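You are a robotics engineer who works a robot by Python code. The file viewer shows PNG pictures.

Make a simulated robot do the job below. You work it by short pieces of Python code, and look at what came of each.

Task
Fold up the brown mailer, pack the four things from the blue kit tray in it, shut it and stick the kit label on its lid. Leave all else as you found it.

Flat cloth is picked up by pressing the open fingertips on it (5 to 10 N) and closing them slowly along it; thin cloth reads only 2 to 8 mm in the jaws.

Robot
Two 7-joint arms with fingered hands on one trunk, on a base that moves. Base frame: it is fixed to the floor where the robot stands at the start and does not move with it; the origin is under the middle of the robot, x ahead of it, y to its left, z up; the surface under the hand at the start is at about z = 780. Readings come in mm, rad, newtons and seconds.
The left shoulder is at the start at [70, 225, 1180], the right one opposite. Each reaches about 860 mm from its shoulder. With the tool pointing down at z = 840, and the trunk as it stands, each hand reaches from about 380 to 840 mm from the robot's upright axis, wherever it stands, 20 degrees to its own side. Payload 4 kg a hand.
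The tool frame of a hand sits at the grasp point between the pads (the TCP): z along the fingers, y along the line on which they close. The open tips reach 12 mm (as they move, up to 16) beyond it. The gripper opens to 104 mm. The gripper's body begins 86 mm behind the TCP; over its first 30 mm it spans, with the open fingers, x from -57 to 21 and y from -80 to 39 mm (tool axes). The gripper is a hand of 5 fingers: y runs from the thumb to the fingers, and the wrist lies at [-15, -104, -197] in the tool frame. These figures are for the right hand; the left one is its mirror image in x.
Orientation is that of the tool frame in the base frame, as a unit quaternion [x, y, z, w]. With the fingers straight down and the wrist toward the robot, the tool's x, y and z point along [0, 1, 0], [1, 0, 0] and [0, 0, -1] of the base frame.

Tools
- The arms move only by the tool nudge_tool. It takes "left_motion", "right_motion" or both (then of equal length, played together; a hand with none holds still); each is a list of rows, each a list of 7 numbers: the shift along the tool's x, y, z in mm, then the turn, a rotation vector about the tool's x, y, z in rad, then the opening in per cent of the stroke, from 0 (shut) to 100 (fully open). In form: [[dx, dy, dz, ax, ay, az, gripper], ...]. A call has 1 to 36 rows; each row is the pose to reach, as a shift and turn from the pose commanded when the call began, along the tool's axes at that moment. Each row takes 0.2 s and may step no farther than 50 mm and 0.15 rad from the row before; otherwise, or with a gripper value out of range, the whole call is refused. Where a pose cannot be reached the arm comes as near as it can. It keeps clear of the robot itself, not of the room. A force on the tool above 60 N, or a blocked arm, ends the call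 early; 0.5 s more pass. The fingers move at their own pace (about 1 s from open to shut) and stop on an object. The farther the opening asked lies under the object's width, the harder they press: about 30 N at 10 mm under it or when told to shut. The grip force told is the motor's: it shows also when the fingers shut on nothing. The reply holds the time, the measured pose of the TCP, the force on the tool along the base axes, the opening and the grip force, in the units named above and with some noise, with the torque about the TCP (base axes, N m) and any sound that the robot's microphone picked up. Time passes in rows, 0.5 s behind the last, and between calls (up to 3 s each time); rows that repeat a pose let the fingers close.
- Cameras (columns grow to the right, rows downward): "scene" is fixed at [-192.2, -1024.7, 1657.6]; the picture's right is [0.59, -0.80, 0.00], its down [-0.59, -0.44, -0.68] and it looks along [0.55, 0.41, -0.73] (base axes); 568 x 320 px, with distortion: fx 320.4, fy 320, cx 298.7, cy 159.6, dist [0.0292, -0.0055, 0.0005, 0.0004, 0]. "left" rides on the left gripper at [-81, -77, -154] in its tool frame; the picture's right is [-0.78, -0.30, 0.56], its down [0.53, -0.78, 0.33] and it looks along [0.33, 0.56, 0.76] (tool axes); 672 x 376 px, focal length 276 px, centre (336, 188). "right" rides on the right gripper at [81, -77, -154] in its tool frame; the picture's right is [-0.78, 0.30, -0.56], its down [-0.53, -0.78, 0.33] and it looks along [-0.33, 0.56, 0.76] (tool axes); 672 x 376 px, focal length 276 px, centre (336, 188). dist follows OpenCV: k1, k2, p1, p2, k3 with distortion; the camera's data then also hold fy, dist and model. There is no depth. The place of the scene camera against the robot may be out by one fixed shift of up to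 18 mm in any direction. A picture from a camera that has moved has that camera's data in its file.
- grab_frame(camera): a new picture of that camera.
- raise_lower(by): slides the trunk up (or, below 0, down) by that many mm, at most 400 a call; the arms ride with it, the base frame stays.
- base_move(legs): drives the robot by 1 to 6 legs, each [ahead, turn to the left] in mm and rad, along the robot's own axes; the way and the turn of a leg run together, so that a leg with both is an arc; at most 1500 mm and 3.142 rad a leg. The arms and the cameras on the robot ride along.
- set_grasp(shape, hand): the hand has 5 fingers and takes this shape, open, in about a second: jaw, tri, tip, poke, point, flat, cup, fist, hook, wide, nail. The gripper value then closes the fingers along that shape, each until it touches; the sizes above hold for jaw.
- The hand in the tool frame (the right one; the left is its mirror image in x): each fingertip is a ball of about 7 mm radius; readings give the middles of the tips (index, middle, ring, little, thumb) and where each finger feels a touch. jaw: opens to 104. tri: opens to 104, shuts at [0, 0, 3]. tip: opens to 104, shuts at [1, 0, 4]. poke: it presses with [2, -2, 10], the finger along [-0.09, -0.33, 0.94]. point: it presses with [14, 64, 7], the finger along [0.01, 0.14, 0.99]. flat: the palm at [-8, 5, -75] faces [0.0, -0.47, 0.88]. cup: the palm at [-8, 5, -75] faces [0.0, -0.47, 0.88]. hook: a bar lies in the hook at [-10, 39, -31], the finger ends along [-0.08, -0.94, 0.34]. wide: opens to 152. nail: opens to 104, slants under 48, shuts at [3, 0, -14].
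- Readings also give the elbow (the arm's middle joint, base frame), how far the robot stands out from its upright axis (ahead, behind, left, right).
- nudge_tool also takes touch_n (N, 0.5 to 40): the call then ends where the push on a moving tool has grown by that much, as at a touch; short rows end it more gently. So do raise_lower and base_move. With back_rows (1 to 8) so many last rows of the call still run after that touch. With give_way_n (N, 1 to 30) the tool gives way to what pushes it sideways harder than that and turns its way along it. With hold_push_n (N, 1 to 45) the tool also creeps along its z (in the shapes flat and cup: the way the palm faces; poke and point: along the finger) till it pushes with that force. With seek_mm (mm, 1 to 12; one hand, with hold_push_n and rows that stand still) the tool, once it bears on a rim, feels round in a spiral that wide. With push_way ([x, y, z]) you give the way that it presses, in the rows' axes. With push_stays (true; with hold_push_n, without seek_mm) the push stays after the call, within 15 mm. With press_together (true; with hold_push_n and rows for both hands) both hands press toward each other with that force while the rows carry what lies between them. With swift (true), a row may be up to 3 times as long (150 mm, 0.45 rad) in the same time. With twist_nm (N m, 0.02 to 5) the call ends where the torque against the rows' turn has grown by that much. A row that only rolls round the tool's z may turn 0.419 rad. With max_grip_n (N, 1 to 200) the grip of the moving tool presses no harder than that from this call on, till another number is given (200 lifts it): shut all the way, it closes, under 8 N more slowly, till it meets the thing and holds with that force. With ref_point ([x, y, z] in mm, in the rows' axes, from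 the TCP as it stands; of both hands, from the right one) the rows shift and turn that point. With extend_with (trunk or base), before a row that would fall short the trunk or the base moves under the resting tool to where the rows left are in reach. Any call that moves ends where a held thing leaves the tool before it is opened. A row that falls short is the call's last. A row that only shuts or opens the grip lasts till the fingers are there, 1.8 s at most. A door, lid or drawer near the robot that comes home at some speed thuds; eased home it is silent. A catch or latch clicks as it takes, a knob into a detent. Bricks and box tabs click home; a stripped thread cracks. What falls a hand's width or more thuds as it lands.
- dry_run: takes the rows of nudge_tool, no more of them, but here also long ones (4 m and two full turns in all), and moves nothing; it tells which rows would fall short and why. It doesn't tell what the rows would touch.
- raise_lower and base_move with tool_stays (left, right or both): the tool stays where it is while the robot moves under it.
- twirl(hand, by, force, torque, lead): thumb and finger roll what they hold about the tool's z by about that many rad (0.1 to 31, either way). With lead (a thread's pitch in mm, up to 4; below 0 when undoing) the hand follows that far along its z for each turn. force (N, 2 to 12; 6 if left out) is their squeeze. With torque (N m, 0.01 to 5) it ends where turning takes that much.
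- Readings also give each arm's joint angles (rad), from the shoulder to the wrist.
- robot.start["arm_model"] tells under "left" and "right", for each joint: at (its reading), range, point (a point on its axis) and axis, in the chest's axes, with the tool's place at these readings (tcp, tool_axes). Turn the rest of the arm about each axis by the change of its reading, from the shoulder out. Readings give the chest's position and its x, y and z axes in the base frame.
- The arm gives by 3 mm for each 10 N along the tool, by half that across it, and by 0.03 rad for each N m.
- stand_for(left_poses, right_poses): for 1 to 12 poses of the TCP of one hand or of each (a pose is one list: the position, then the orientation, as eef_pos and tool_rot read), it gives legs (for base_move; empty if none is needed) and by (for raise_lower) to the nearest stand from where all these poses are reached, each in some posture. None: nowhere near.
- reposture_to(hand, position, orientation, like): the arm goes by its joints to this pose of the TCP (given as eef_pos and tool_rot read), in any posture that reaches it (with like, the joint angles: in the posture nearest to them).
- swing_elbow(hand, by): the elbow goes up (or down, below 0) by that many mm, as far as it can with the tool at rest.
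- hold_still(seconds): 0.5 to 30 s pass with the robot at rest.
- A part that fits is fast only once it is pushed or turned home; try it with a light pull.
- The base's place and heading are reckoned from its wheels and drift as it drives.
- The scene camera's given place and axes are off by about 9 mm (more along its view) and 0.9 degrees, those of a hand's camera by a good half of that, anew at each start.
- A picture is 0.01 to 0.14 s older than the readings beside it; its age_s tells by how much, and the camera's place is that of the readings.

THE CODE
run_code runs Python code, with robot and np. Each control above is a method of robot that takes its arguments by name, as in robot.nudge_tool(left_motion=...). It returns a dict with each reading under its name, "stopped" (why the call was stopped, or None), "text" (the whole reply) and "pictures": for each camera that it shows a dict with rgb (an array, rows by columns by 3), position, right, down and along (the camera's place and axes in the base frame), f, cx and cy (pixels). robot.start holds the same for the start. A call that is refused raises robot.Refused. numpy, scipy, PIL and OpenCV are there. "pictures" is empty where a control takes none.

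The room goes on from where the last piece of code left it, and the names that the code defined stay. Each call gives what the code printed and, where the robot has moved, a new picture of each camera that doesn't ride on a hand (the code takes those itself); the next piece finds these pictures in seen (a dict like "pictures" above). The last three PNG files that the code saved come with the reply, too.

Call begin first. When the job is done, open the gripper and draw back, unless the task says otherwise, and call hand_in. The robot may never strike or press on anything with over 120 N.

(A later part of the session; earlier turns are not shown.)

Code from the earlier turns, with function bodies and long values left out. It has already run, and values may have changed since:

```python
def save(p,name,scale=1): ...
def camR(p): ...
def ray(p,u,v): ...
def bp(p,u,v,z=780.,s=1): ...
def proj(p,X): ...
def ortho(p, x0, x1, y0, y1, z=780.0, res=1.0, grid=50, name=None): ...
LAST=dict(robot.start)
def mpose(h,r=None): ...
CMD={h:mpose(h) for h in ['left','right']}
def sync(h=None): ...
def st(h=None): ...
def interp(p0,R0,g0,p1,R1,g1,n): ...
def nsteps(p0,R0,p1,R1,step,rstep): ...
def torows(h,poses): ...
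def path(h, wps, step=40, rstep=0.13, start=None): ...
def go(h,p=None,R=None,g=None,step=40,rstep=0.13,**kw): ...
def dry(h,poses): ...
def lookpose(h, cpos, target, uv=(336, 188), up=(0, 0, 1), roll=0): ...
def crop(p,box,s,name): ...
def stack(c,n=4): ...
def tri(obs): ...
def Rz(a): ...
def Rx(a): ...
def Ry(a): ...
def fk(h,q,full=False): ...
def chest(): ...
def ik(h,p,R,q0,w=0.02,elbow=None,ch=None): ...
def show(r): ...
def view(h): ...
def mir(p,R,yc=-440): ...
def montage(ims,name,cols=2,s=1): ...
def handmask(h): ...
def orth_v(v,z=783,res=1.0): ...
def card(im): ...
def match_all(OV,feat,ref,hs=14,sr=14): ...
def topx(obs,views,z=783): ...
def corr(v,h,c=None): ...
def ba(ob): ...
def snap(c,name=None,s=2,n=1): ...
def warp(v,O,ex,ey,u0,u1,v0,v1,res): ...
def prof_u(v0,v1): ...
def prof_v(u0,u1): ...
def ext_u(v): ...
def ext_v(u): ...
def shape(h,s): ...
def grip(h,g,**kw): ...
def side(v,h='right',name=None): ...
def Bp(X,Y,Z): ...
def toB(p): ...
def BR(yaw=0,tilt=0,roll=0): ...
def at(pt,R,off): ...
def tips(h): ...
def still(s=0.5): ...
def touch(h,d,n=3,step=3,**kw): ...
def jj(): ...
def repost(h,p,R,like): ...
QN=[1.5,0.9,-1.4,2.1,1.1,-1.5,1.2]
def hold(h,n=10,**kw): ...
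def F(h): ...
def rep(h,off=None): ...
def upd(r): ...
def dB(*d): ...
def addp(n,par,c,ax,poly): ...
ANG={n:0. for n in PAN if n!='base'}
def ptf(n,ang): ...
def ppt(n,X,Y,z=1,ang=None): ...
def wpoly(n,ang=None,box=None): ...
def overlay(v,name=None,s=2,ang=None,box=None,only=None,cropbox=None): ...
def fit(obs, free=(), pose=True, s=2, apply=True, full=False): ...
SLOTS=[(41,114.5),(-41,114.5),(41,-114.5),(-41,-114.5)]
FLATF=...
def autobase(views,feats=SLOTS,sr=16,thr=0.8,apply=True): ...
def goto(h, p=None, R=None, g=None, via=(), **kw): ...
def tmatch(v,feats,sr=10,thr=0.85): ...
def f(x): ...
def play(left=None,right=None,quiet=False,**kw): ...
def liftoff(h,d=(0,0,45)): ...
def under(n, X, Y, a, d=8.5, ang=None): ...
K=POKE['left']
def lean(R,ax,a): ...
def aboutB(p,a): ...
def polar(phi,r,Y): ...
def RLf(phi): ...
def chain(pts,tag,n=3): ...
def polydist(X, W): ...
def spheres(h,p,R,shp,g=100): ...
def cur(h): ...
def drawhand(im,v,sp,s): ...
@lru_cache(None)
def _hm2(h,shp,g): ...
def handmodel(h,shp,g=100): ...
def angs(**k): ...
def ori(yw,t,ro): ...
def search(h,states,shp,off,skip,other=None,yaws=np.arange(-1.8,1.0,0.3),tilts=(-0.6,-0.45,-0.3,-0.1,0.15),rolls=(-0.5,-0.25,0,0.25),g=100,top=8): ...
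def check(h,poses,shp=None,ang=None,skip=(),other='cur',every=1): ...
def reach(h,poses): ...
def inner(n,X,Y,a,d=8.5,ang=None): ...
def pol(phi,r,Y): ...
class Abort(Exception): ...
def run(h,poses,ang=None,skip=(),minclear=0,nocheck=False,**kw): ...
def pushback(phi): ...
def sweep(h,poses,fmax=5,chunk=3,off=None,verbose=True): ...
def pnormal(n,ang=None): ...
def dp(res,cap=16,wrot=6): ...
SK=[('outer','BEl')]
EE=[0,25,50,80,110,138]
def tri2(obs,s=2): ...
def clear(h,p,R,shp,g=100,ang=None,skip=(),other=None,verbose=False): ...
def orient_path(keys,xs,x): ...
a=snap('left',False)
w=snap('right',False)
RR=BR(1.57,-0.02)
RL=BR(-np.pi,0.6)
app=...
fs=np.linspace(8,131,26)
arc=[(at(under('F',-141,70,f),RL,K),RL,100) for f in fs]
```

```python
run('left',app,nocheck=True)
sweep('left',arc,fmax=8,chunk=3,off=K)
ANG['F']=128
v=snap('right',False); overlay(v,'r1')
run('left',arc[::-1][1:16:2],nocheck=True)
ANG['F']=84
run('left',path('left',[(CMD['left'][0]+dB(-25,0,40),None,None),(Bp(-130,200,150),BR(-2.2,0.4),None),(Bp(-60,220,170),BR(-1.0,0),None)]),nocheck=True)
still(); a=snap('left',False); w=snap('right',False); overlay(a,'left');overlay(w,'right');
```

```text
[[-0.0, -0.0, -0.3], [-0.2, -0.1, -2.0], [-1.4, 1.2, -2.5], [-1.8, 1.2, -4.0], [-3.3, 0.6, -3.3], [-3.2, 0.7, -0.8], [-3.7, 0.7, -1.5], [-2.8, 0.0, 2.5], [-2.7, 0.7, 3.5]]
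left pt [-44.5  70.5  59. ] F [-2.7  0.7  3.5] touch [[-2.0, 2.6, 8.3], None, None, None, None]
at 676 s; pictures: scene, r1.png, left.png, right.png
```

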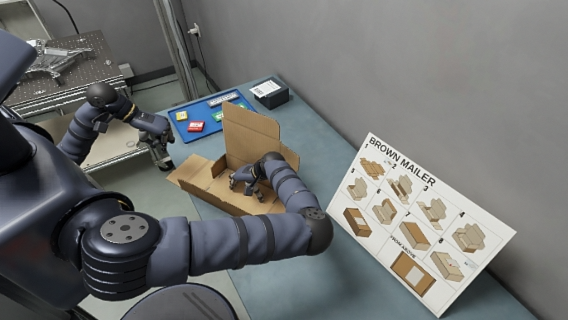

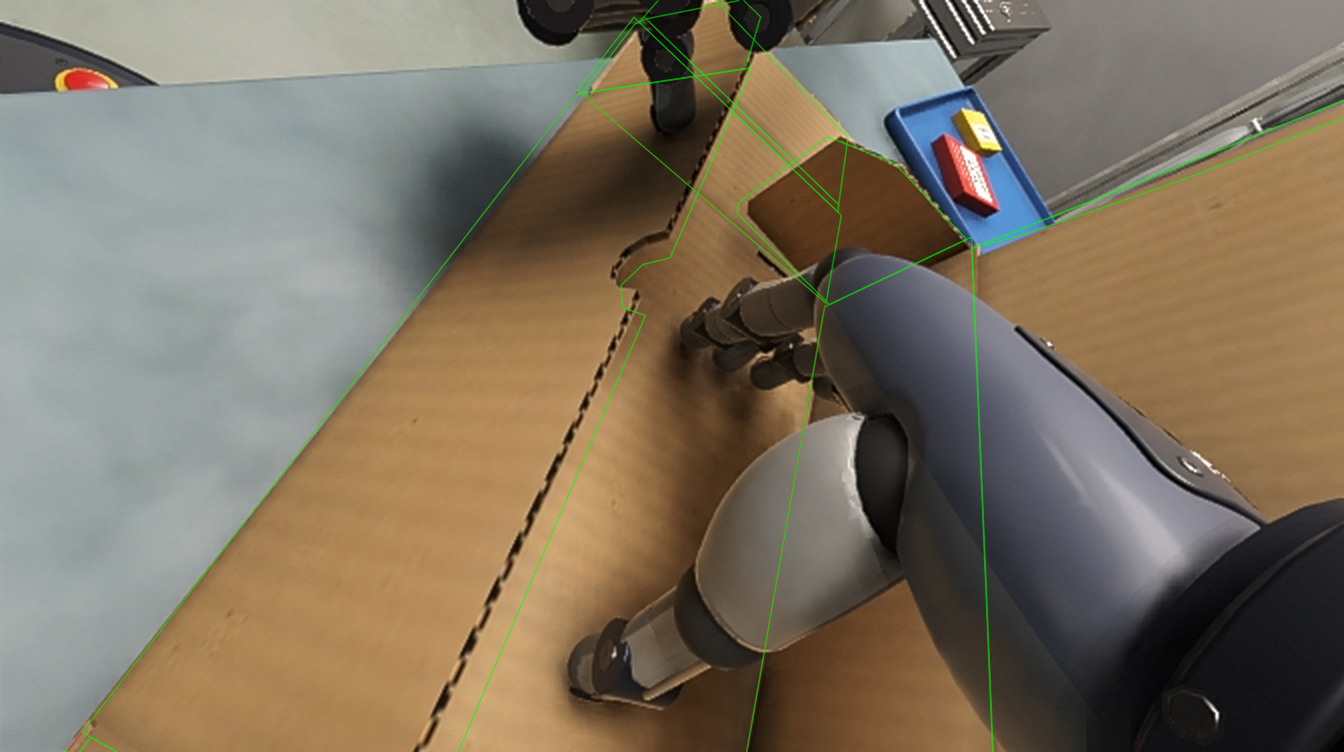

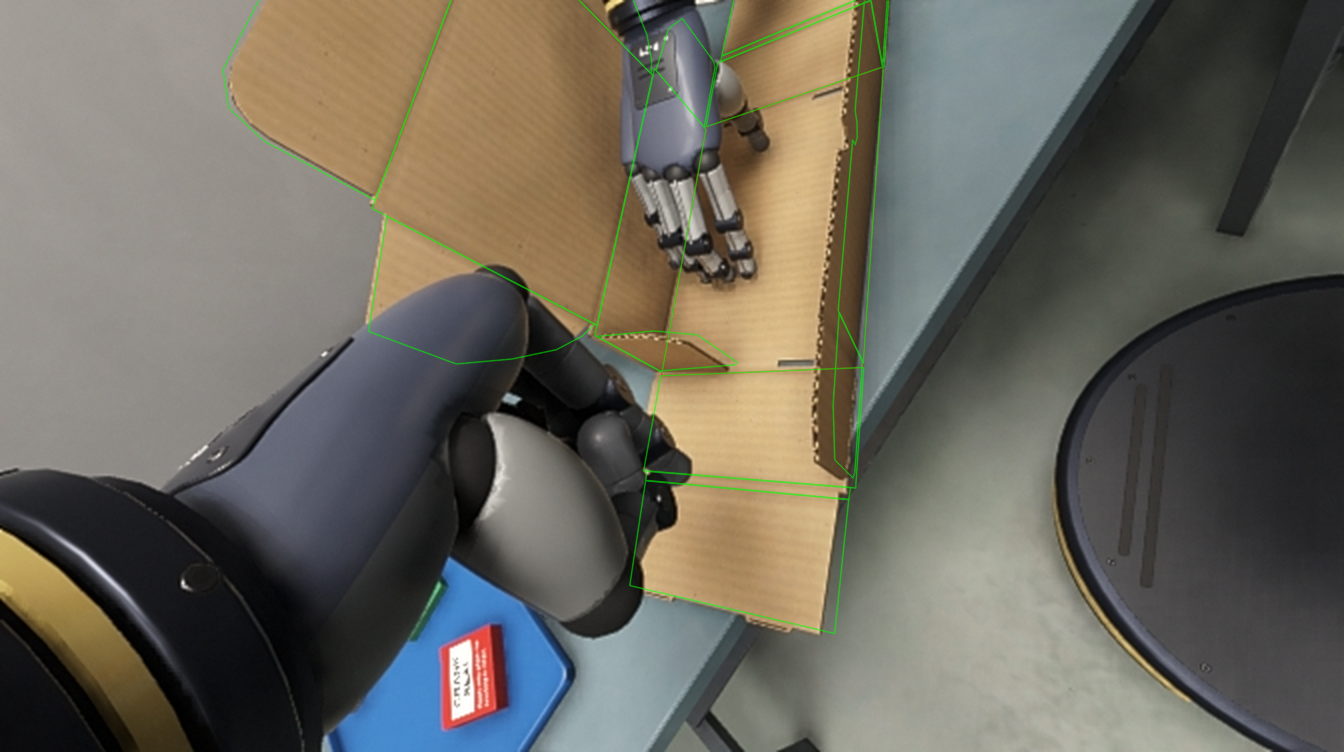

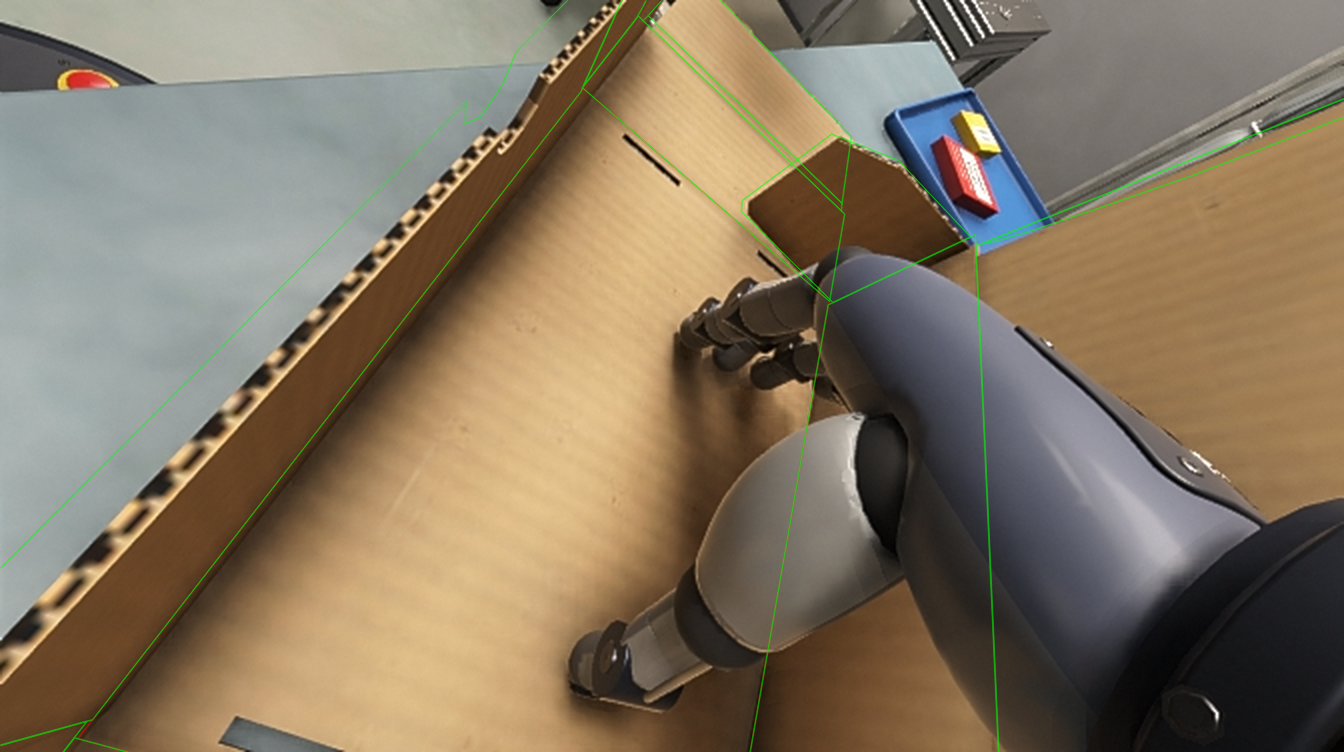

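```python
autobase([a,w],SLOTS+[(-72,275),(72,275),(79,192),(-79,192)],sr=10,thr=0.7)
fit([(a,'Il',-72,275.5,822,632),(a,'base',-41,-114.5,828,92),(a,'base',79,119,660,370),(w,'base',-41,114.5,652,160),(w,'F',-153,-10.5,490,131),(w,'F',-153,10.5,545,73),(a,'F',-153,117.5,819,316),(a,'FEl',-134,191,815,458),(a,'BEl',85,191,728,369)],['F','FEl','BEl'])
overlay(a,'left');
```

```text
too few [[-72 275]] [[-66.5 276.5]]
d [ 3.5 -0.9 -1.  -0.   0.  -0. ] yaw 6.1 {'F': np.float64(86.4), 'FEl': np.float64(1.7), 'BEl': np.float64(84.7)} res [ 0.7 -1.3  1.8 -1.7 -2.3  0.7  0.8  0.8  2.8 -2.4 -1.   0.9  1.9 -2.7  0.  -0.4  0.7  0.2]
at 676 s; pictures: left.png
```

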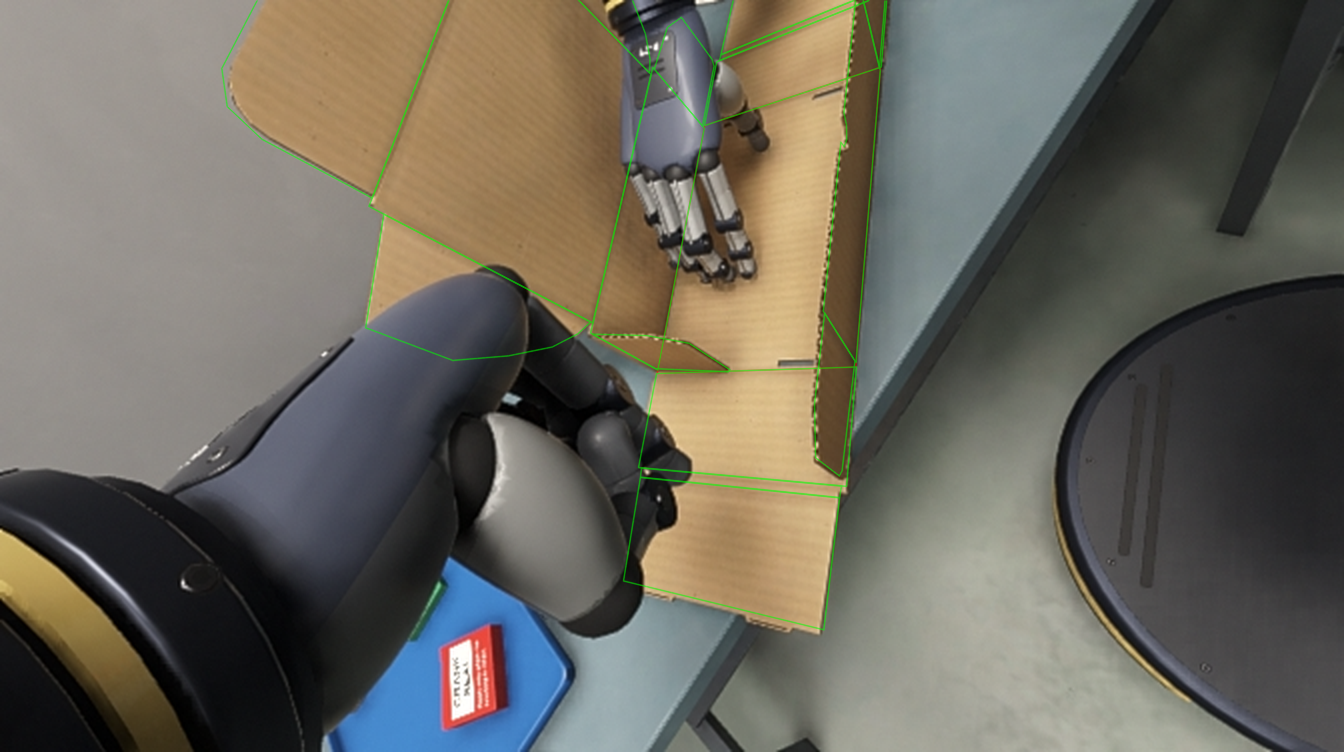

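```python
def shoulder(h):
    c,Rc=chest(); return c+Rc@np.array([70,225 if h=='left' else -225,0.])
def wristok(h,p,R):
    w=p+R@np.array([15 if h=='left' else -15,-104,-197.]); d=np.linalg.norm(w-shoulder(h)); return min(d-245,625-d)
def search(h,states,shp,off,skip,other=None,yaws=np.arange(-1.8,1.0,0.3),tilts=(-0.6,-0.45,-0.3,-0.1,0.15),rolls=(-0.5,-0.25,0,0.25),g=100,top=4):
    res={}
    for yw in yaws:
        for t in tilts:
            for ro in rolls:
                R=BR(yw,t,ro); out=[]
                for c,an in states:
                    p=at(c,R,off); k=wristok(h,p,R)
                    out.append(-20+k/10 if k<0 else clear(h,p,R,shp,g,ang=an,skip=skip,other=other))
                res[round(float(yw),2),t,ro]=out
    keys=sorted(res,key=lambda k:-min(res[k]))
    for k in keys[:top]: print(k,np.round(res[k]).astype(int).tolist())
    return res
ANG['BEl']=85
SK=[('outer','FEl'),('tip','table',10),('tip','Sl',10),('tip','base',10),('tip','Rl',10),('tip','Il',10)]
oth=cur('right')
states=[(under('FEl',-97,178,e,ang=angs(F=88)),angs(FEl=e,F=88)) for e in EE]
res=search('left',states,'poke',K,SK,oth,yaws=np.arange(-2.7,0.4,0.3),tilts=(-0.7,-0.55,-0.4),rolls=(-0.6,-0.3,0,0.3,0.6))
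keys,cl=dp(res); print(keys,cl)
```

```text
(-2.4, -0.7, 0.6) [-3, 4, 9, 12, -3, 5]
(-0.6, -0.55, -0.3) [-4, -3, -2, 16, 0, -3]
(-0.6, -0.7, -0.3) [-2, 1, 20, 20, 3, -4]
(-2.7, -0.55, 0.6) [-4, 0, 5, 17, -2, -5]
[(0.3, -0.7, -0.3), (-0.0, -0.7, -0.3), (-0.0, -0.7, -0.3), (-0.0, -0.7, -0.3), (-0.3, -0.7, -0.3), (-1.2, -0.7, 0)] [20, 20, 20, 20, 7, 5]
at 676 s; pictures: none, as the robot has not moved
```

```python
for k,(c,an) in zip(keys,states): R=BR(*k); print(k,clear('left',at(c,R,K),R,'poke',ang=an,skip=SK,other=oth,verbose=True)[:3])
for zX in (-97,-105):
  for t in (0.6,0.75):
    out=[]
    for e in EE:
        R=BR(-np.pi-np.radians(e)*0.8,t,0); c=under('FEl',zX,178,e,ang=angs(F=88)); out.append(clear('left',at(c,R,K),R,'poke',ang=angs(FEl=e,F=88),skip=SK,other=oth,verbose=True)[0])
    print(zX,t,out)
```

```text
(0.3, -0.7, -0.3) [('FEl', 20, 'tip'), ('Sl', 23, 'tip'), ('table', 23, 'tip')]
(-0.0, -0.7, -0.3) [('FEl', 20, 'tip'), ('Sl', 22, 'tip'), ('table', 24, 'tip')]
(-0.0, -0.7, -0.3) [('FEl', 20, 'tip'), ('Sl', 22, 'tip'), ('table', 24, 'tip')]
(-0.0, -0.7, -0.3) [('F', 20, 'thumb'), ('FEl', 20, 'tip'), ('BEl', 20, 'tip')]
(-0.3, -0.7, -0.3) [('BEl', 7, 'mid'), ('F', 7, 'thumb'), ('FEl', 20, 'tip')]
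(-1.2, -0.7, 0) [('BEl', 5, 'little'), ('F', 16, 'thumb'), ('FEl', 19, 'index')]
-97 0.6 [('FEl', 2, 'thumb'), ('FEl', 2, 'thumb'), ('FEl', 3, 'thumb'), ('FEl', 10, 'thumb'), ('FEl', 10, 'thumb'), ('BEl', 4, 'index')]
-97 0.75 [('table', 15, 'index'), ('Sl', 14, 'index'), ('Sl', 15, 'index'), ('Sl', 16, 'index'), ('BEl', 13, 'thumb'), ('BEl', 4, 'index')]
-105 0.6 [('FEl', 8, 'thumb'), ('FEl', 8, 'thumb'), ('FEl', 9, 'thumb'), ('FEl', 16, 'thumb'), ('BEl', 15, 'thumb'), ('BEl', 5, 'index')]
-105 0.75 [('FEl', 20, 'tip'), ('FEl', 20, 'tip'), ('FEl', 20, 'tip'), ('FEl', 20, 'tip'), ('BEl', 14, 'thumb'), ('BEl', 4, 'index')]
at 676 s; pictures: none, as the robot has not moved
```

```python
keys=[(0.1,-0.7,-0.3),(0.0,-0.7,-0.3),(-0.1,-0.7,-0.3),(-0.3,-0.7,-0.3),(-0.7,-0.7,-0.2),(-1.2,-0.7,0)]
es=np.linspace(0,140,24); arc=[]
for e in es:
    R=orient_path(keys,EE,e); arc.append((at(under('FEl',-99,178,e,ang=angs(F=88)),R,K),R,100))
R0=arc[0][1]; c0=under('FEl',-99,178,0)
app=path('left',[(at(c0+dB(-25,30,100),R0,K),R0,None),(at(c0+dB(-20,5,0),R0,K),R0,None),(at(c0+dB(-6,0,0),R0,K),R0,None)],step=30)
print(check('left',app,skip=SK),check('left',arc,ang=[angs(FEl=e,F=88) for e in es],skip=SK),reach('left',app+arc))
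keys2=[(-np.pi+0.25-np.radians(e)*0.7,0.75,0) for e in EE]; arc2=[]
for e in es:
    R=orient_path(keys2,EE,e); arc2.append((at(under('FEl',-104,178,e,ang=angs(F=88)),R,K),R,100))
R0=arc2[0][1]; c0=under('FEl',-104,178,0)
app2=path('left',[(at(c0+dB(-25,30,100),BR(-2,0.4),K),BR(-2,0.4),None),(at(c0+dB(-25,5,50),R0,K),R0,None),(at(c0+dB(-20,5,0),R0,K),R0,None),(at(c0+dB(-6,0,0),R0,K),R0,None)],step=30)
print(check('left',app2,skip=SK),check('left',arc2,ang=[angs(FEl=e,F=88) for e in es],skip=SK),reach('left',app2+arc2))
```

```text
(24, 13, ('table', 24, 'tip')) (0, 19, ('BEl', 0, 'ring')) left hand would fall short: row 1, 2, 3, 4, 5, 6, 7, 8, 9, 10, 11, 12, 13, 14, 15, 16, 17, 18, 19, 20 (row 1: joint 4, 7 at its end (1 is at the shoulder); short by 5.0 mm and 0.087 rad; another posture of the arm reaches the last pose; with extend_with the ro
(22, 18, ('table', 22, 'index')) (-8, 20, ('FEl', -8, 'little')) left hand would fall short: row 32, 33, 34, 35, 36 (row 32: joint 5, 7 at its end (1 is at the shoulder); short by 7.0 mm and 2.653 rad; another posture of the arm reaches the last pose; with extend_with the robot looks for a place from which the rows are in r
at 679 s; pictures: scene
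```

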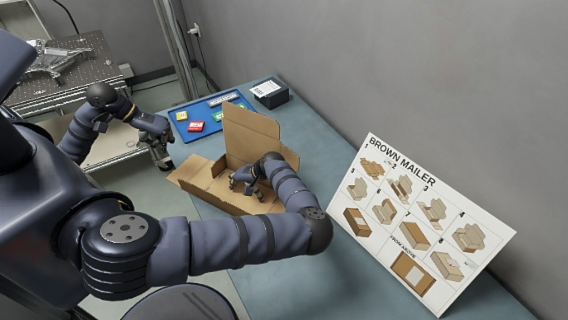

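```python
jj()
liftoff('right',(0,0,130))
r=upd(robot.base_move(legs=[[-100,0]])); show(r); sync(); print(LAST['robot x, y, heading'])
run('right',path('right',[(Bp(0,-60,120),BR(1.57,0),None)]))
run('left',path('left',[(Bp(-50,230,170),BR(-1.0,0),None)]))
jj(); still()
a=snap('left',False); w=snap('right',False); overlay(a,'left');overlay(w,'right');
```

```text
left [0.117, 0.536, 0.002, 2.494, -2.14, 1.785, 3.014] elbow [-103.1, -44.5, 923.1]
right [1.161, 0.595, -1.66, 1.573, 1.78, -0.78, -0.972] elbow [81.8, -836.3, 1088.6]
[-335.8, -431.5, -0.023]
left [0.405, 0.501, -0.127, 2.115, -2.168, 1.735, 2.883] elbow [-123.0, -54.8, 944.0]
right [1.349, 0.576, -1.534, 1.337, 1.984, -1.1, -1.112] elbow [4.1, -827.5, 1137.7]
at 689 s; pictures: scene, left.png, right.png
```

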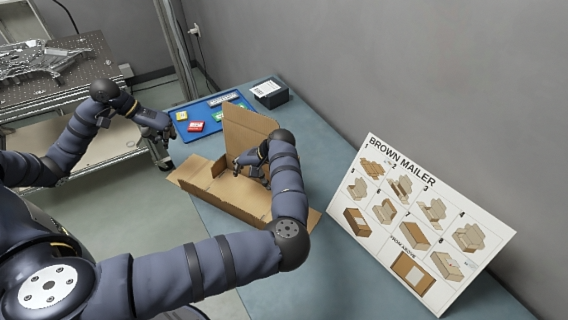

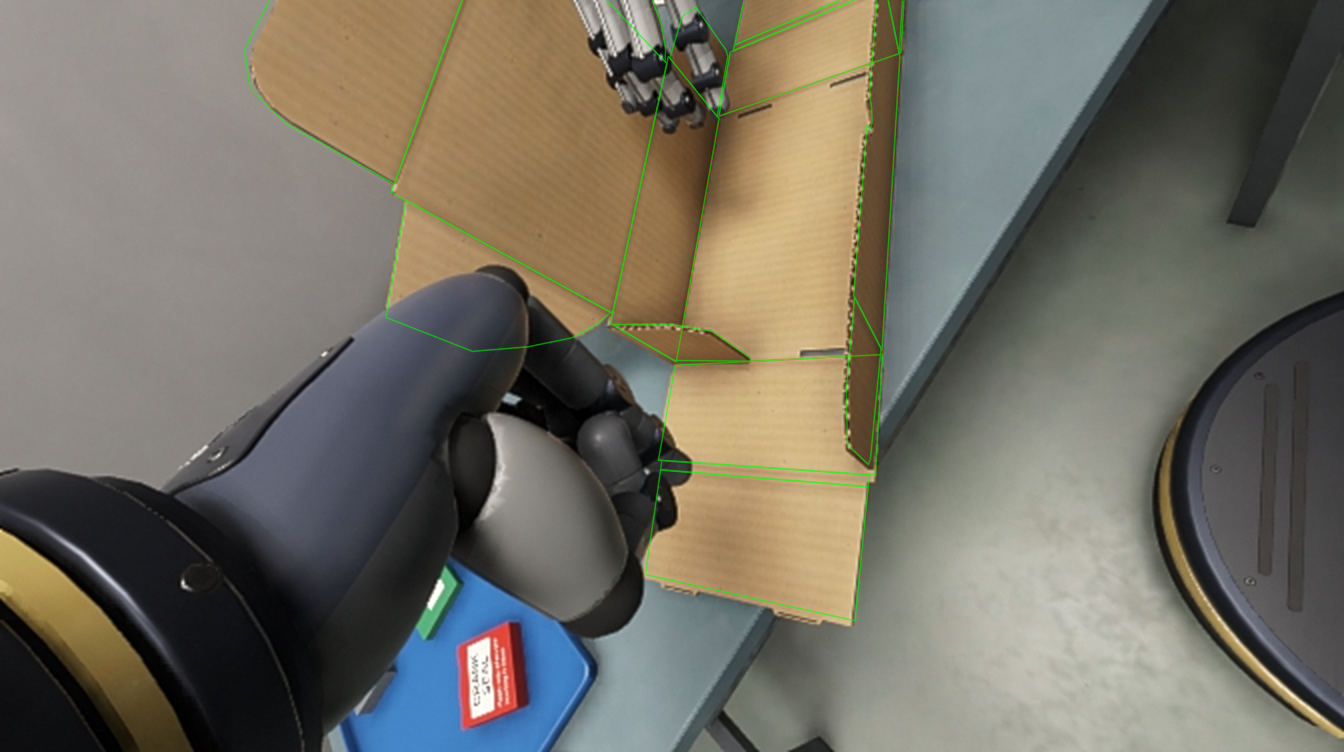

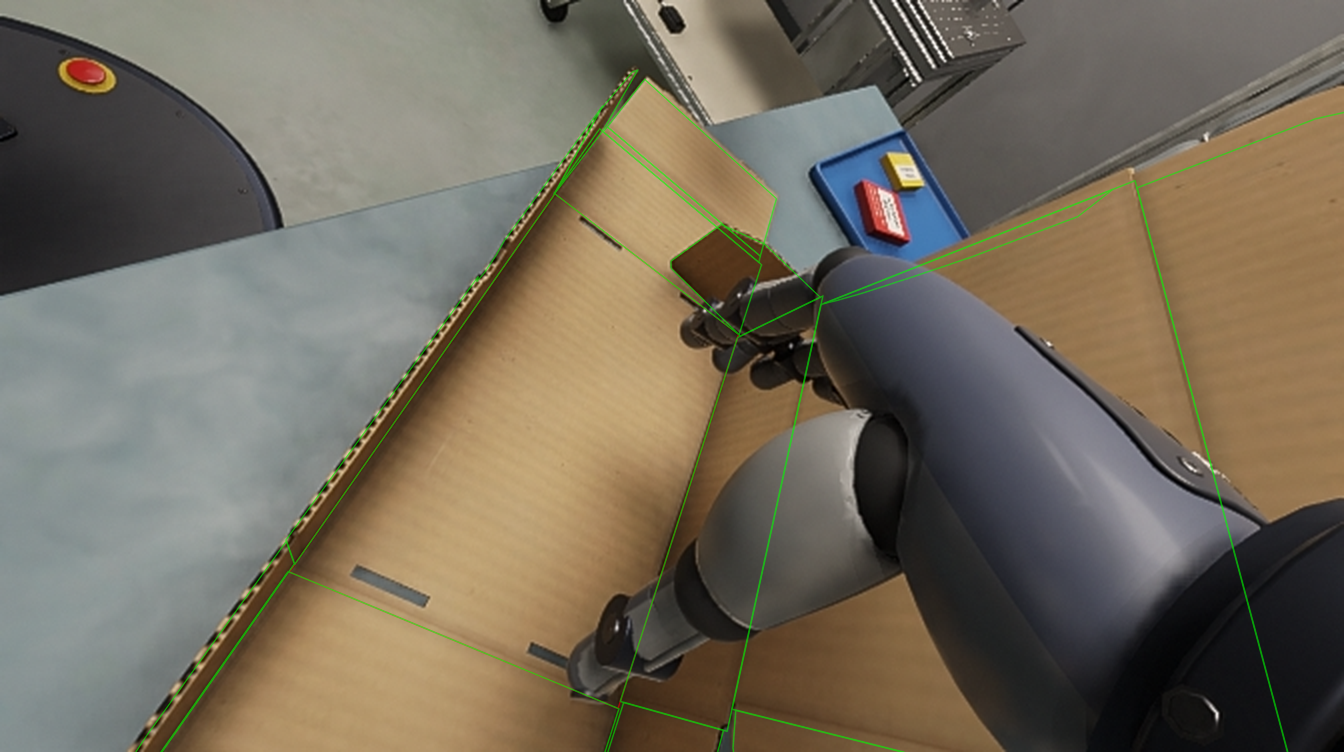

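```python
run('left',path('left',[(Bp(-60,330,300),BR(-0.8,0),None)]))
repost('left',Bp(-60,350,320),BR(-0.7,0),QN); jj()
```

```text
Traceback (most recent call last):
  File "code93", line 2, in <module>
    run('left',path('left',[(Bp(-60,330,300),BR(-0.8,0),None)]))
    ~~~^^^^^^^^^^^^^^^^^^^^^^^^^^^^^^^^^^^^^^^^^^^^^^^^^^^^^^^^^
  File "code71", line 8, in run
    if 'every row is in reach' not in t: raise Abort(t)
                                         ^^^^^^^^^^^^^^
Abort: left hand would fall short: row 4, 5 (row 4: joint 6, 7 at its end (1 is at the shoulder); short by 10.0 mm and 0.017 rad; another posture of the arm reaches the last pose; with extend_with the robot looks for a place from which the rows are in reach)
at 689 s; pictures: scene
```

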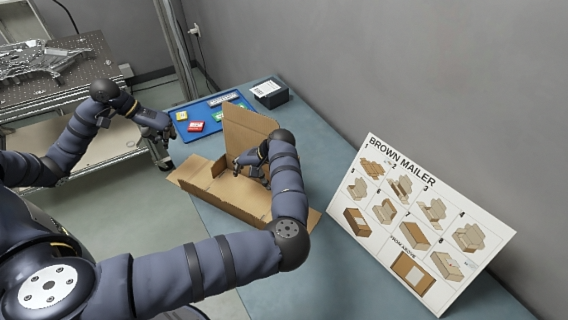

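```python
r=upd(robot.swing_elbow(hand='left',by=150)); show(r); jj()
run('left',path('left',[(Bp(-60,330,280),BR(-1.0,0),None)]))
repost('left',Bp(-60,350,320),BR(-0.7,0),QN); jj()
```

```text
>> left hand out of reach, approached as far as the arm can: row 1
left [0.468, 0.731, -0.314, 2.115, -2.037, 1.518, 3.009] elbow [-123.9, 3.9, 984.9]
right [1.347, 0.574, -1.534, 1.337, 1.984, -1.1, -1.114] elbow [6.6, -830.6, 1138.5]
ik [1.57, 1.47, -1.24, 2.13, 1.68, -1.21, 0.11] 0.00025672160381681893 2.4438783275947766e-06 [-202.2  116.3 1208.1]
left p [ 115.1 -131.6 1099.9] err [ 0.   0.2 -0.1] rerr 0.004 F [0.7, -0.6, -0.2] op 0.0 gf 0.0
left [1.038, 1.431, -0.661, 2.133, 1.637, -1.292, 0.127] elbow [-194.2, 113.2, 1185.6]
right [1.349, 0.576, -1.534, 1.337, 1.984, -1.1, -1.112] elbow [1.6, -826.3, 1137.0]
at 696 s; pictures: scene
```

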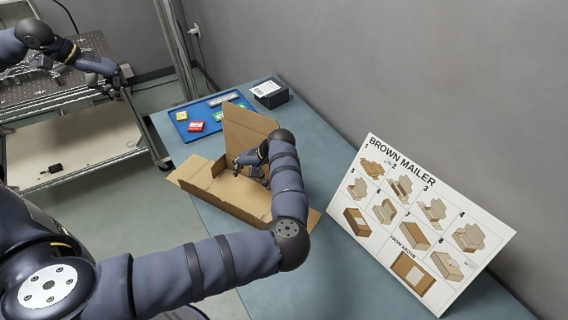

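```python
RR=BR(1.57,-0.02)
run('right',path('right',[(Bp(8,-45,80),RR,None),(Bp(8,-45,18),RR,None)]),skip=[('tip','*'),('ttip','*')])
hold('right',14); still(); rep('right')
R0=arc[0][1]; c0=under('FEl',-99,178,0)
app=path('left',[(at(c0+dB(-25,30,130),BR(-0.3,-0.3,-0.1),K),BR(-0.3,-0.3,-0.1),None),(at(c0+dB(-20,5,0),R0,K),R0,None),(at(c0+dB(-6,0,0),R0,K),R0,None)],step=30)
print(check('left',app,skip=SK),check('left',arc,ang=[angs(FEl=e,F=88) for e in es],skip=SK),reach('left',app+arc))
keys2=[(-np.pi+0.35-np.radians(e)*0.75,0.75,0) for e in EE]; arc2=[]
for e in es:
    R=orient_path(keys2,EE,e); arc2.append((at(under('FEl',-106,178,e,ang=angs(F=88)),R,K),R,100))
R0=arc2[0][1]; c0=under('FEl',-106,178,0)
app2=path('left',[(at(c0+dB(-25,30,130),BR(-2,0.4),K),BR(-2,0.4),None),(at(c0+dB(-25,5,50),R0,K),R0,None),(at(c0+dB(-20,5,0),R0,K),R0,None),(at(c0+dB(-6,0,0),R0,K),R0,None)],step=30)
print(check('left',app2,skip=SK),check('left',arc2,ang=[angs(FEl=e,F=88) for e in es],skip=SK),reach('left',app2+arc2))
```

```text
right pt [ 10.8 -45.4  12.2] F [-1.9 -3.9 14.6] touch [None, [-8.4, 61.9, 11.5], None, None, [1.4, -62.8, 7.1]]
(24, 12, ('table', 24, 'tip')) (0, 19, ('BEl', 0, 'ring')) left hand would fall short: row 6, 7, 8, 9, 10, 11, 12, 13, 14 (row 6: joint 4 at its end (1 is at the shoulder); short by 27.0 mm and 0.07 rad; another posture of the arm reaches the last pose; with extend_with the robot looks for a place from which the rows 
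(24, 19, ('table', 24, 'index')) (-8, 20, ('FEl', -8, 'little')) every row is in reach
at 701 s; pictures: scene
```

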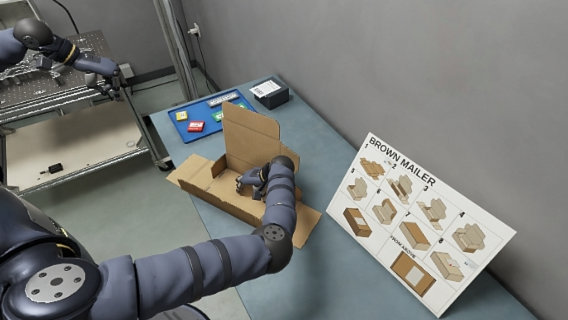

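```python
for o_,k_ in [(0.1,0.8),(0.1,0.87),(0.0,0.9),(0,1.0)]:
    keys2=[(-np.pi+o_-np.radians(e)*k_,0.72,0) for e in EE]; arc2=[]
    for e in es:
        R=orient_path(keys2,EE,e); arc2.append((at(under('FEl',-106,179,e,ang=angs(F=88)),R,K),R,100))
    R0=arc2[0][1]; c0=under('FEl',-106,179,0)
    app2=path('left',[(at(c0+dB(-25,30,130),BR(-2,0.4),K),BR(-2,0.4),None),(at(c0+dB(-25,5,50),R0,K),R0,None),(at(c0+dB(-20,5,0),R0,K),R0,None),(at(c0+dB(-6,0,0),R0,K),R0,None)],step=30)
    print(o_,k_,check('left',app2,skip=SK),[clear('left',p,R,'poke',ang=angs(FEl=e,F=88),skip=SK,other=cur('right'),verbose=True)[0] for (p,R,g),e in list(zip(arc2,es))[17::2]],reach('left',app2+arc2))
```

```text
0.1 0.8 (25, 21, ('table', 25, 'index')) [('BEl', 14, 'thumb'), ('F', 14, 'little'), ('F', 12, 'little'), ('F', 8, 'little')] every row is in reach
0.1 0.87 (25, 21, ('table', 25, 'index')) [('BEl', 14, 'thumb'), ('BEl', 12, 'thumb'), ('BEl', 6, 'index'), ('BEl', 1, 'index')] every row is in reach
0.0 0.9 (25, 22, ('table', 25, 'index')) [('BEl', 11, 'thumb'), ('L', 5, 'cam'), ('BEl', -2, 'index'), ('BEl', -8, 'index')] every row is in reach
0 1.0 (25, 22, ('table', 25, 'index')) [('BEl', 8, 'thumb'), ('L', -1, 'cam'), ('BEl', -7, 'index'), ('BEl', -9, 'index')] every row is in reach
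at 701 s; pictures: scene
```

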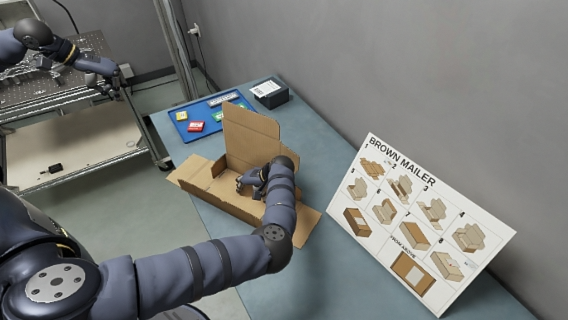

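```python
keys2=[(-np.pi+0.1-np.radians(e)*0.8,0.72,0) for e in EE]; arc2=[]
for e in es:
    R=orient_path(keys2,EE,e); arc2.append((at(under('FEl',-104,179,e,ang=angs(F=88)),R,K),R,100))
R0=arc2[0][1]; c0=under('FEl',-104,179,0)
app2=path('left',[(at(c0+dB(-25,30,130),BR(-2,0.4),K),BR(-2,0.4),None),(at(c0+dB(-25,5,50),R0,K),R0,None),(at(c0+dB(-20,5,0),R0,K),R0,None),(at(c0+dB(-6,0,0),R0,K),R0,None)],step=30)
print([clear('left',p,R,'poke',ang=angs(FEl=e,F=88),skip=SK,other=cur('right'),verbose=True)[:3] for (p,R,g),e in list(zip(arc2,es))[19::2]])
run('left',app2,skip=SK)
sweep('left',arc2[:10],fmax=4,chunk=2,off=K)
ANG['FEl']=55
overlay(snap('left',False),'left');overlay(snap('right',False),'right');
```

```text
[[('F', 14, 'little'), ('BEl', 15, 'thumb'), ('FEl', 20, 'tip')], [('F', 12, 'little'), ('BEl', 13, 'index'), ('L', 14, 'cam')], [('F', 8, 'little'), ('BEl', 10, 'index'), ('L', 14, 'cam')]]
[[0.3, 0.2, -0.2], [-1.0, -0.3, -0.0], [-1.0, 0.6, -0.3], [-0.3, 0.8, -0.6], [-0.6, 0.6, 0.2]]
left pt [-33.2 160.2  28.5] F [-0.6  0.6  0.2] touch [[-0.5, -3.5, 7.3], None, None, None, None]
at 714 s; pictures: scene, left.png, right.png
```

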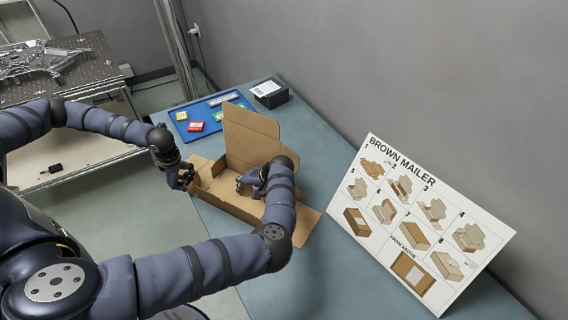

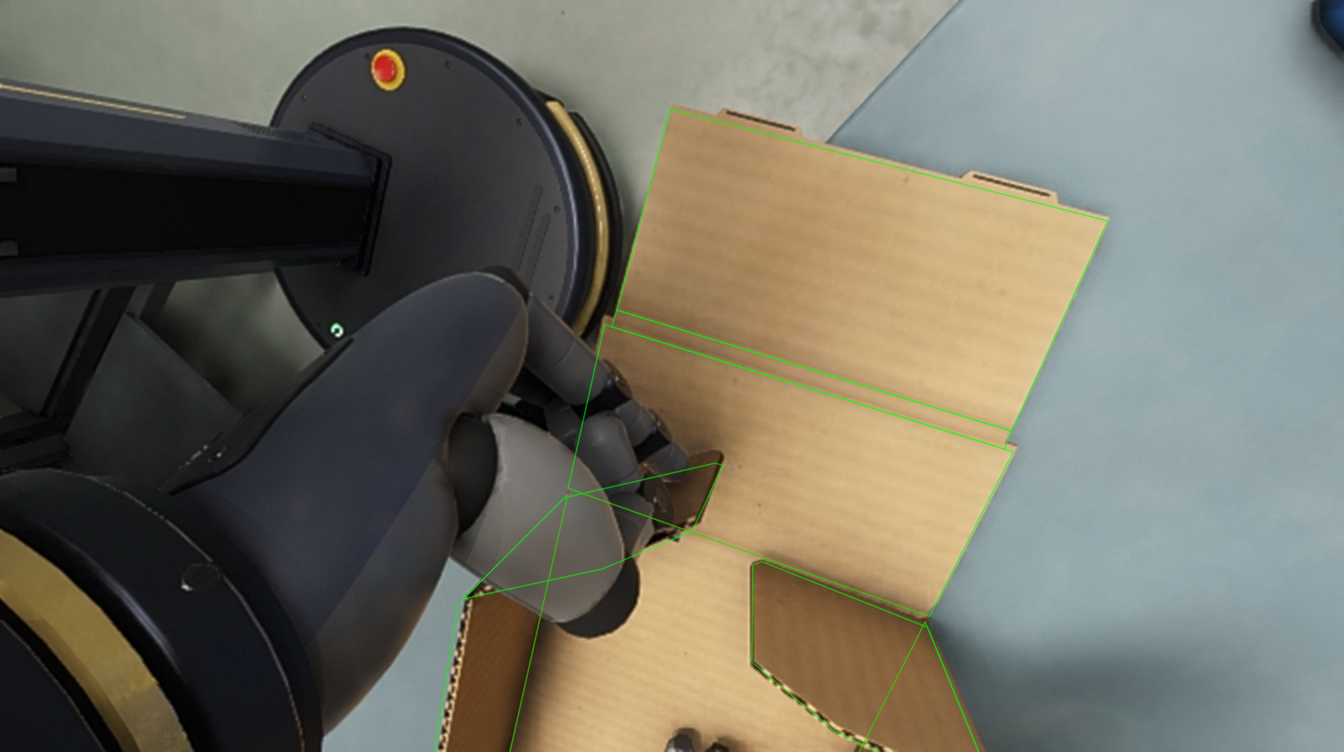

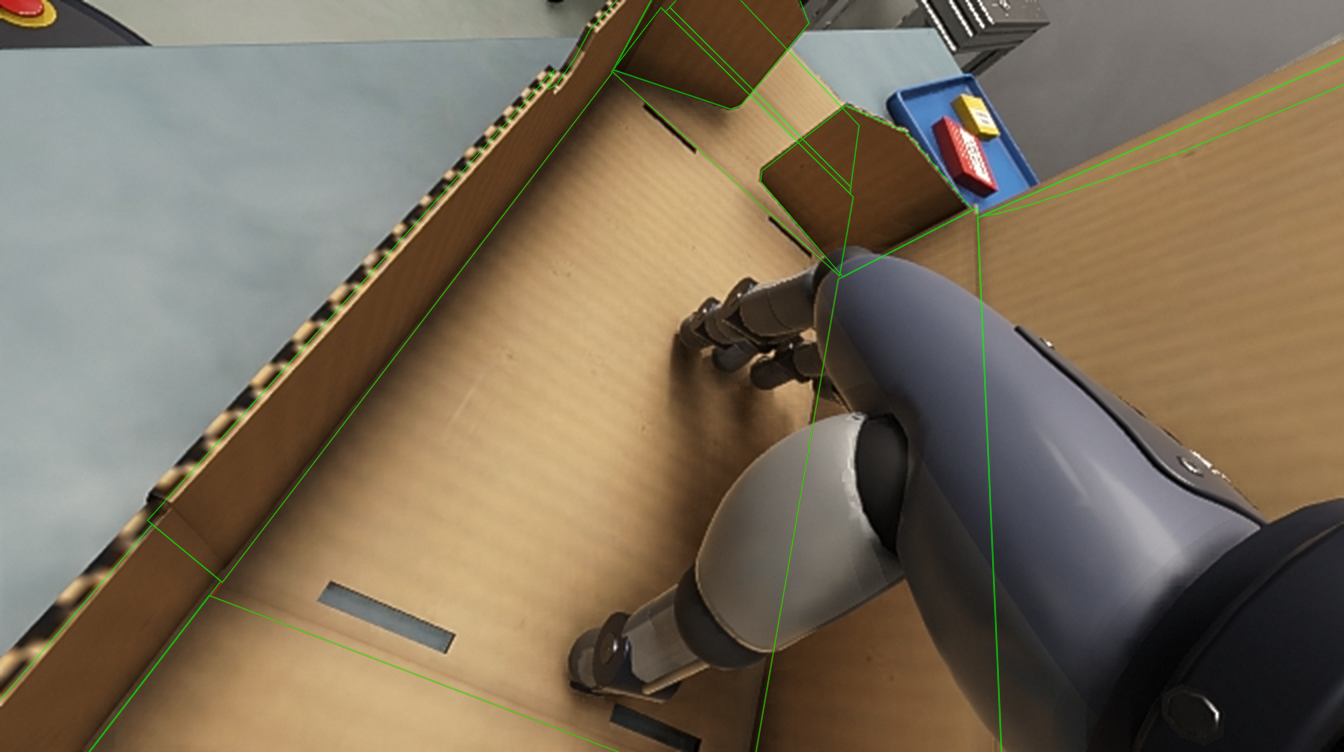

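```python
sweep('left',arc2[10:],fmax=4,chunk=2,off=K)
ANG['FEl']=140
overlay(snap('right',False),'r1');
run('left',arc2[::-1][1:13],nocheck=True)
ANG['FEl']=90
run('left',path('left',[(CMD['left'][0]+dB(-8,25,10),None,None),(CMD['left'][0]+dB(-10,40,70),None,None)]),minclear=-3,skip=SK)
still(); a=snap('left',False); w=snap('right',False); overlay(a,'left');overlay(w,'right');
```

```text
Traceback (most recent call last):
  File "code98", line 2, in <module>
    sweep('left',arc2[10:],fmax=4,chunk=2,off=K)
    ~~~~~^^^^^^^^^^^^^^^^^^^^^^^^^^^^^^^^^^^^^^^
  File "code77", line 5, in sweep
    if 'every row is in reach' not in t: raise Abort(t)
                                         ^^^^^^^^^^^^^^
Abort: left hand would fall short: row 8, 9, 10, 11, 12, 13, 14 (row 8: joint 7 at its end (1 is at the shoulder); short by 9.0 mm and 0.105 rad; another posture of the arm reaches the last pose; with extend_with the robot looks for a place from which the rows are in
at 716 s; pictures: scene
```

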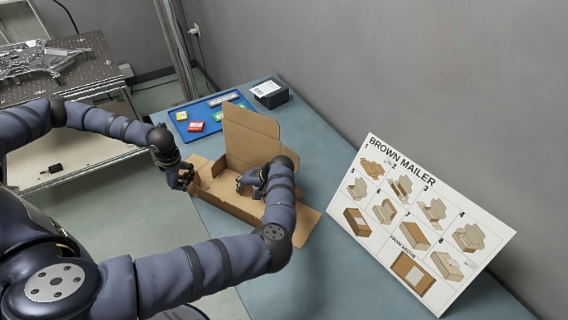

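```python
jj()
E2=[55,75,95,118,140]; XZ=[-104,-115,-126,-126,-126]
states=[(under('FEl',x_,177,e,ang=angs(F=88)),angs(FEl=e,F=88)) for e,x_ in zip(E2,XZ)]
res=search('left',states,'poke',K,SK,cur('right'),yaws=np.arange(-4.2,-3.1,0.2),tilts=(0.1,0.3,0.5,0.72),rolls=(-0.5,-0.25,0,0.25,0.5))
keys,cl=dp(res,cap=12); print(keys,cl, np.round(keys2[2],2))
```

```text
left [1.105, 0.681, -1.538, 1.85, 1.101, -1.363, -2.471] elbow [-12.3, -24.3, 1080.1]
right [1.157, 0.44, -1.524, 1.084, 1.974, -1.009, -1.323] elbow [6.2, -789.5, 1078.5]
(-4.2, 0.72, 0.5) [11, 20, 16, 13, 6]
(-4.0, 0.5, 0.5) [-1, 20, 14, 13, -1]
(-3.8, 0.3, 0.5) [-1, 20, 12, 4, -2]
(-3.4, 0.3, 0.5) [20, 20, 16, -2, -2]
[(-4.2, 0.72, 0.5), (-4.2, 0.72, 0.5), (-4.2, 0.72, 0.5), (-4.2, 0.72, 0.5), (-4.2, 0.72, 0.5)] [11, 20, 16, 13, 6] [-3.7  0.7  0. ]
at 716 s; pictures: none, as the robot has not moved
```

```python
keys=[(-3.81,.72,0),(-3.95,.72,.3),(-4.1,.72,.5),(-4.2,.72,.52),(-4.2,.72,.55)]
es3=np.linspace(55,140,16)[1:]; arc3=[]
for e in es3:
    R=orient_path(keys,E2,e); arc3.append((at(under('FEl',np.interp(e,E2,XZ),178,e,ang=angs(F=88)),R,K),R,100))
print([clear('left',p,R,'poke',ang=angs(FEl=e,F=88),skip=SK,other=cur('right'),verbose=True)[0] for (p,R,g),e in list(zip(arc3,es3))[::2]],reach('left',arc3))
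sweep('left',arc3,fmax=4,chunk=2,off=K)
ANG['FEl']=140
overlay(snap('right',False),'r1');
run('left',arc3[::-1][1:12],nocheck=True)
ANG['FEl']=90
run('left',path('left',[(CMD['left'][0]+dB(-8,25,10),None,None),(CMD['left'][0]+dB(-10,40,60),BR(-3.8,0.6,0),None)]),minclear=-3,skip=SK)
still(); a=snap('left',False); w=snap('right',False); overlay(a,'left');overlay(w,'right');
```

```text
[('FEl', 20, 'tip'), ('FEl', 20, 'tip'), ('BEl', 20, 'tip'), ('BEl', 16, 'thumb'), ('BEl', 14, 'thumb'), ('Dl', 10, 'cam'), ('Dl', 4, 'cam'), ('Dl', 0, 'cam')] left hand would fall short: row 4, 5, 6, 7, 8, 9, 10, 11, 12, 13, 14, 15 (row 4: joint 7 at its end (1 is at the shoulder); short by 5.0 mm and 0.07 rad; another posture of the arm reaches the last pose; with extend_with the robot looks for a place from which 
Traceback (most recent call last):
  File "code100", line 7, in <module>
    sweep('left',arc3,fmax=4,chunk=2,off=K)
    ~~~~~^^^^^^^^^^^^^^^^^^^^^^^^^^^^^^^^^^
  File "code77", line 5, in sweep
    if 'every row is in reach' not in t: raise Abort(t)
                                         ^^^^^^^^^^^^^^
Abort: left hand would fall short: row 4, 5, 6, 7, 8, 9, 10, 11, 12, 13, 14, 15 (row 4: joint 7 at its end (1 is at the shoulder); short by 5.0 mm and 0.07 rad; another posture of the arm reaches the last pose; with extend_with the robot looks for a place from which
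at 719 s; pictures: scene
```

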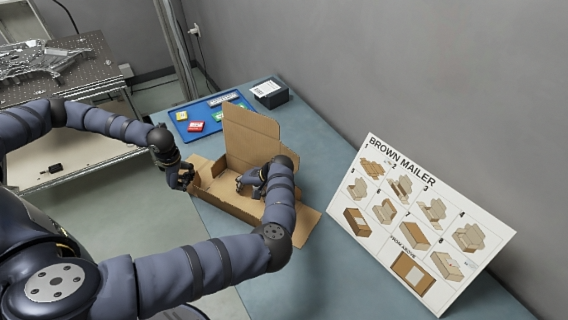

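```python
run('left',path('left',[(CMD['left'][0]+dB(-35,35,5),None,None),(CMD['left'][0]+dB(-45,60,90),BR(-3.2,0.6,0),None),(Bp(-70,250,160),BR(-1.0,0,0),None)]),nocheck=True)
ANG['FEl']=28
E2=[22,50,80,110,140]; XZ=[-108,-112,-120,-125,-125]
states=[(under('FEl',x_,178,e,ang=angs(F=88)),angs(FEl=e,F=88)) for e,x_ in zip(E2,XZ)]
res=search('left',states,'poke',K,SK,cur('right'),yaws=np.arange(-1.9,-0.3,0.3),tilts=(-0.75,-0.6,-0.45,-0.3),rolls=(-0.6,-0.3,0,0.3,0.6))
keys,cl=dp(res,cap=14); print(keys,cl); jj()
a=snap('left',False); overlay(a,'left');
```

```text
(-1.0, -0.75, -0.3) [5, 14, 20, 14, 12]
(-1.3, -0.75, 0) [4, 13, 20, 19, 19]
(-1.0, -0.75, 0) [7, 14, 20, 20, 3]
(-1.3, -0.75, -0.3) [3, 9, 20, 8, 6]
[(-1.9, -0.75, 0.6), (-1.9, -0.75, 0.6), (-1.9, -0.75, 0.6), (-1.6, -0.75, 0.3), (-1.3, -0.75, 0)] [15, 20, 20, 19, 19]
left [0.925, 1.213, -1.054, 2.159, 1.33, -0.965, 0.021] elbow [-140.9, 93.3, 1130.2]
right [1.157, 0.44, -1.524, 1.086, 1.972, -1.007, -1.319] elbow [6.2, -789.5, 1078.5]
at 729 s; pictures: scene, left.png
```

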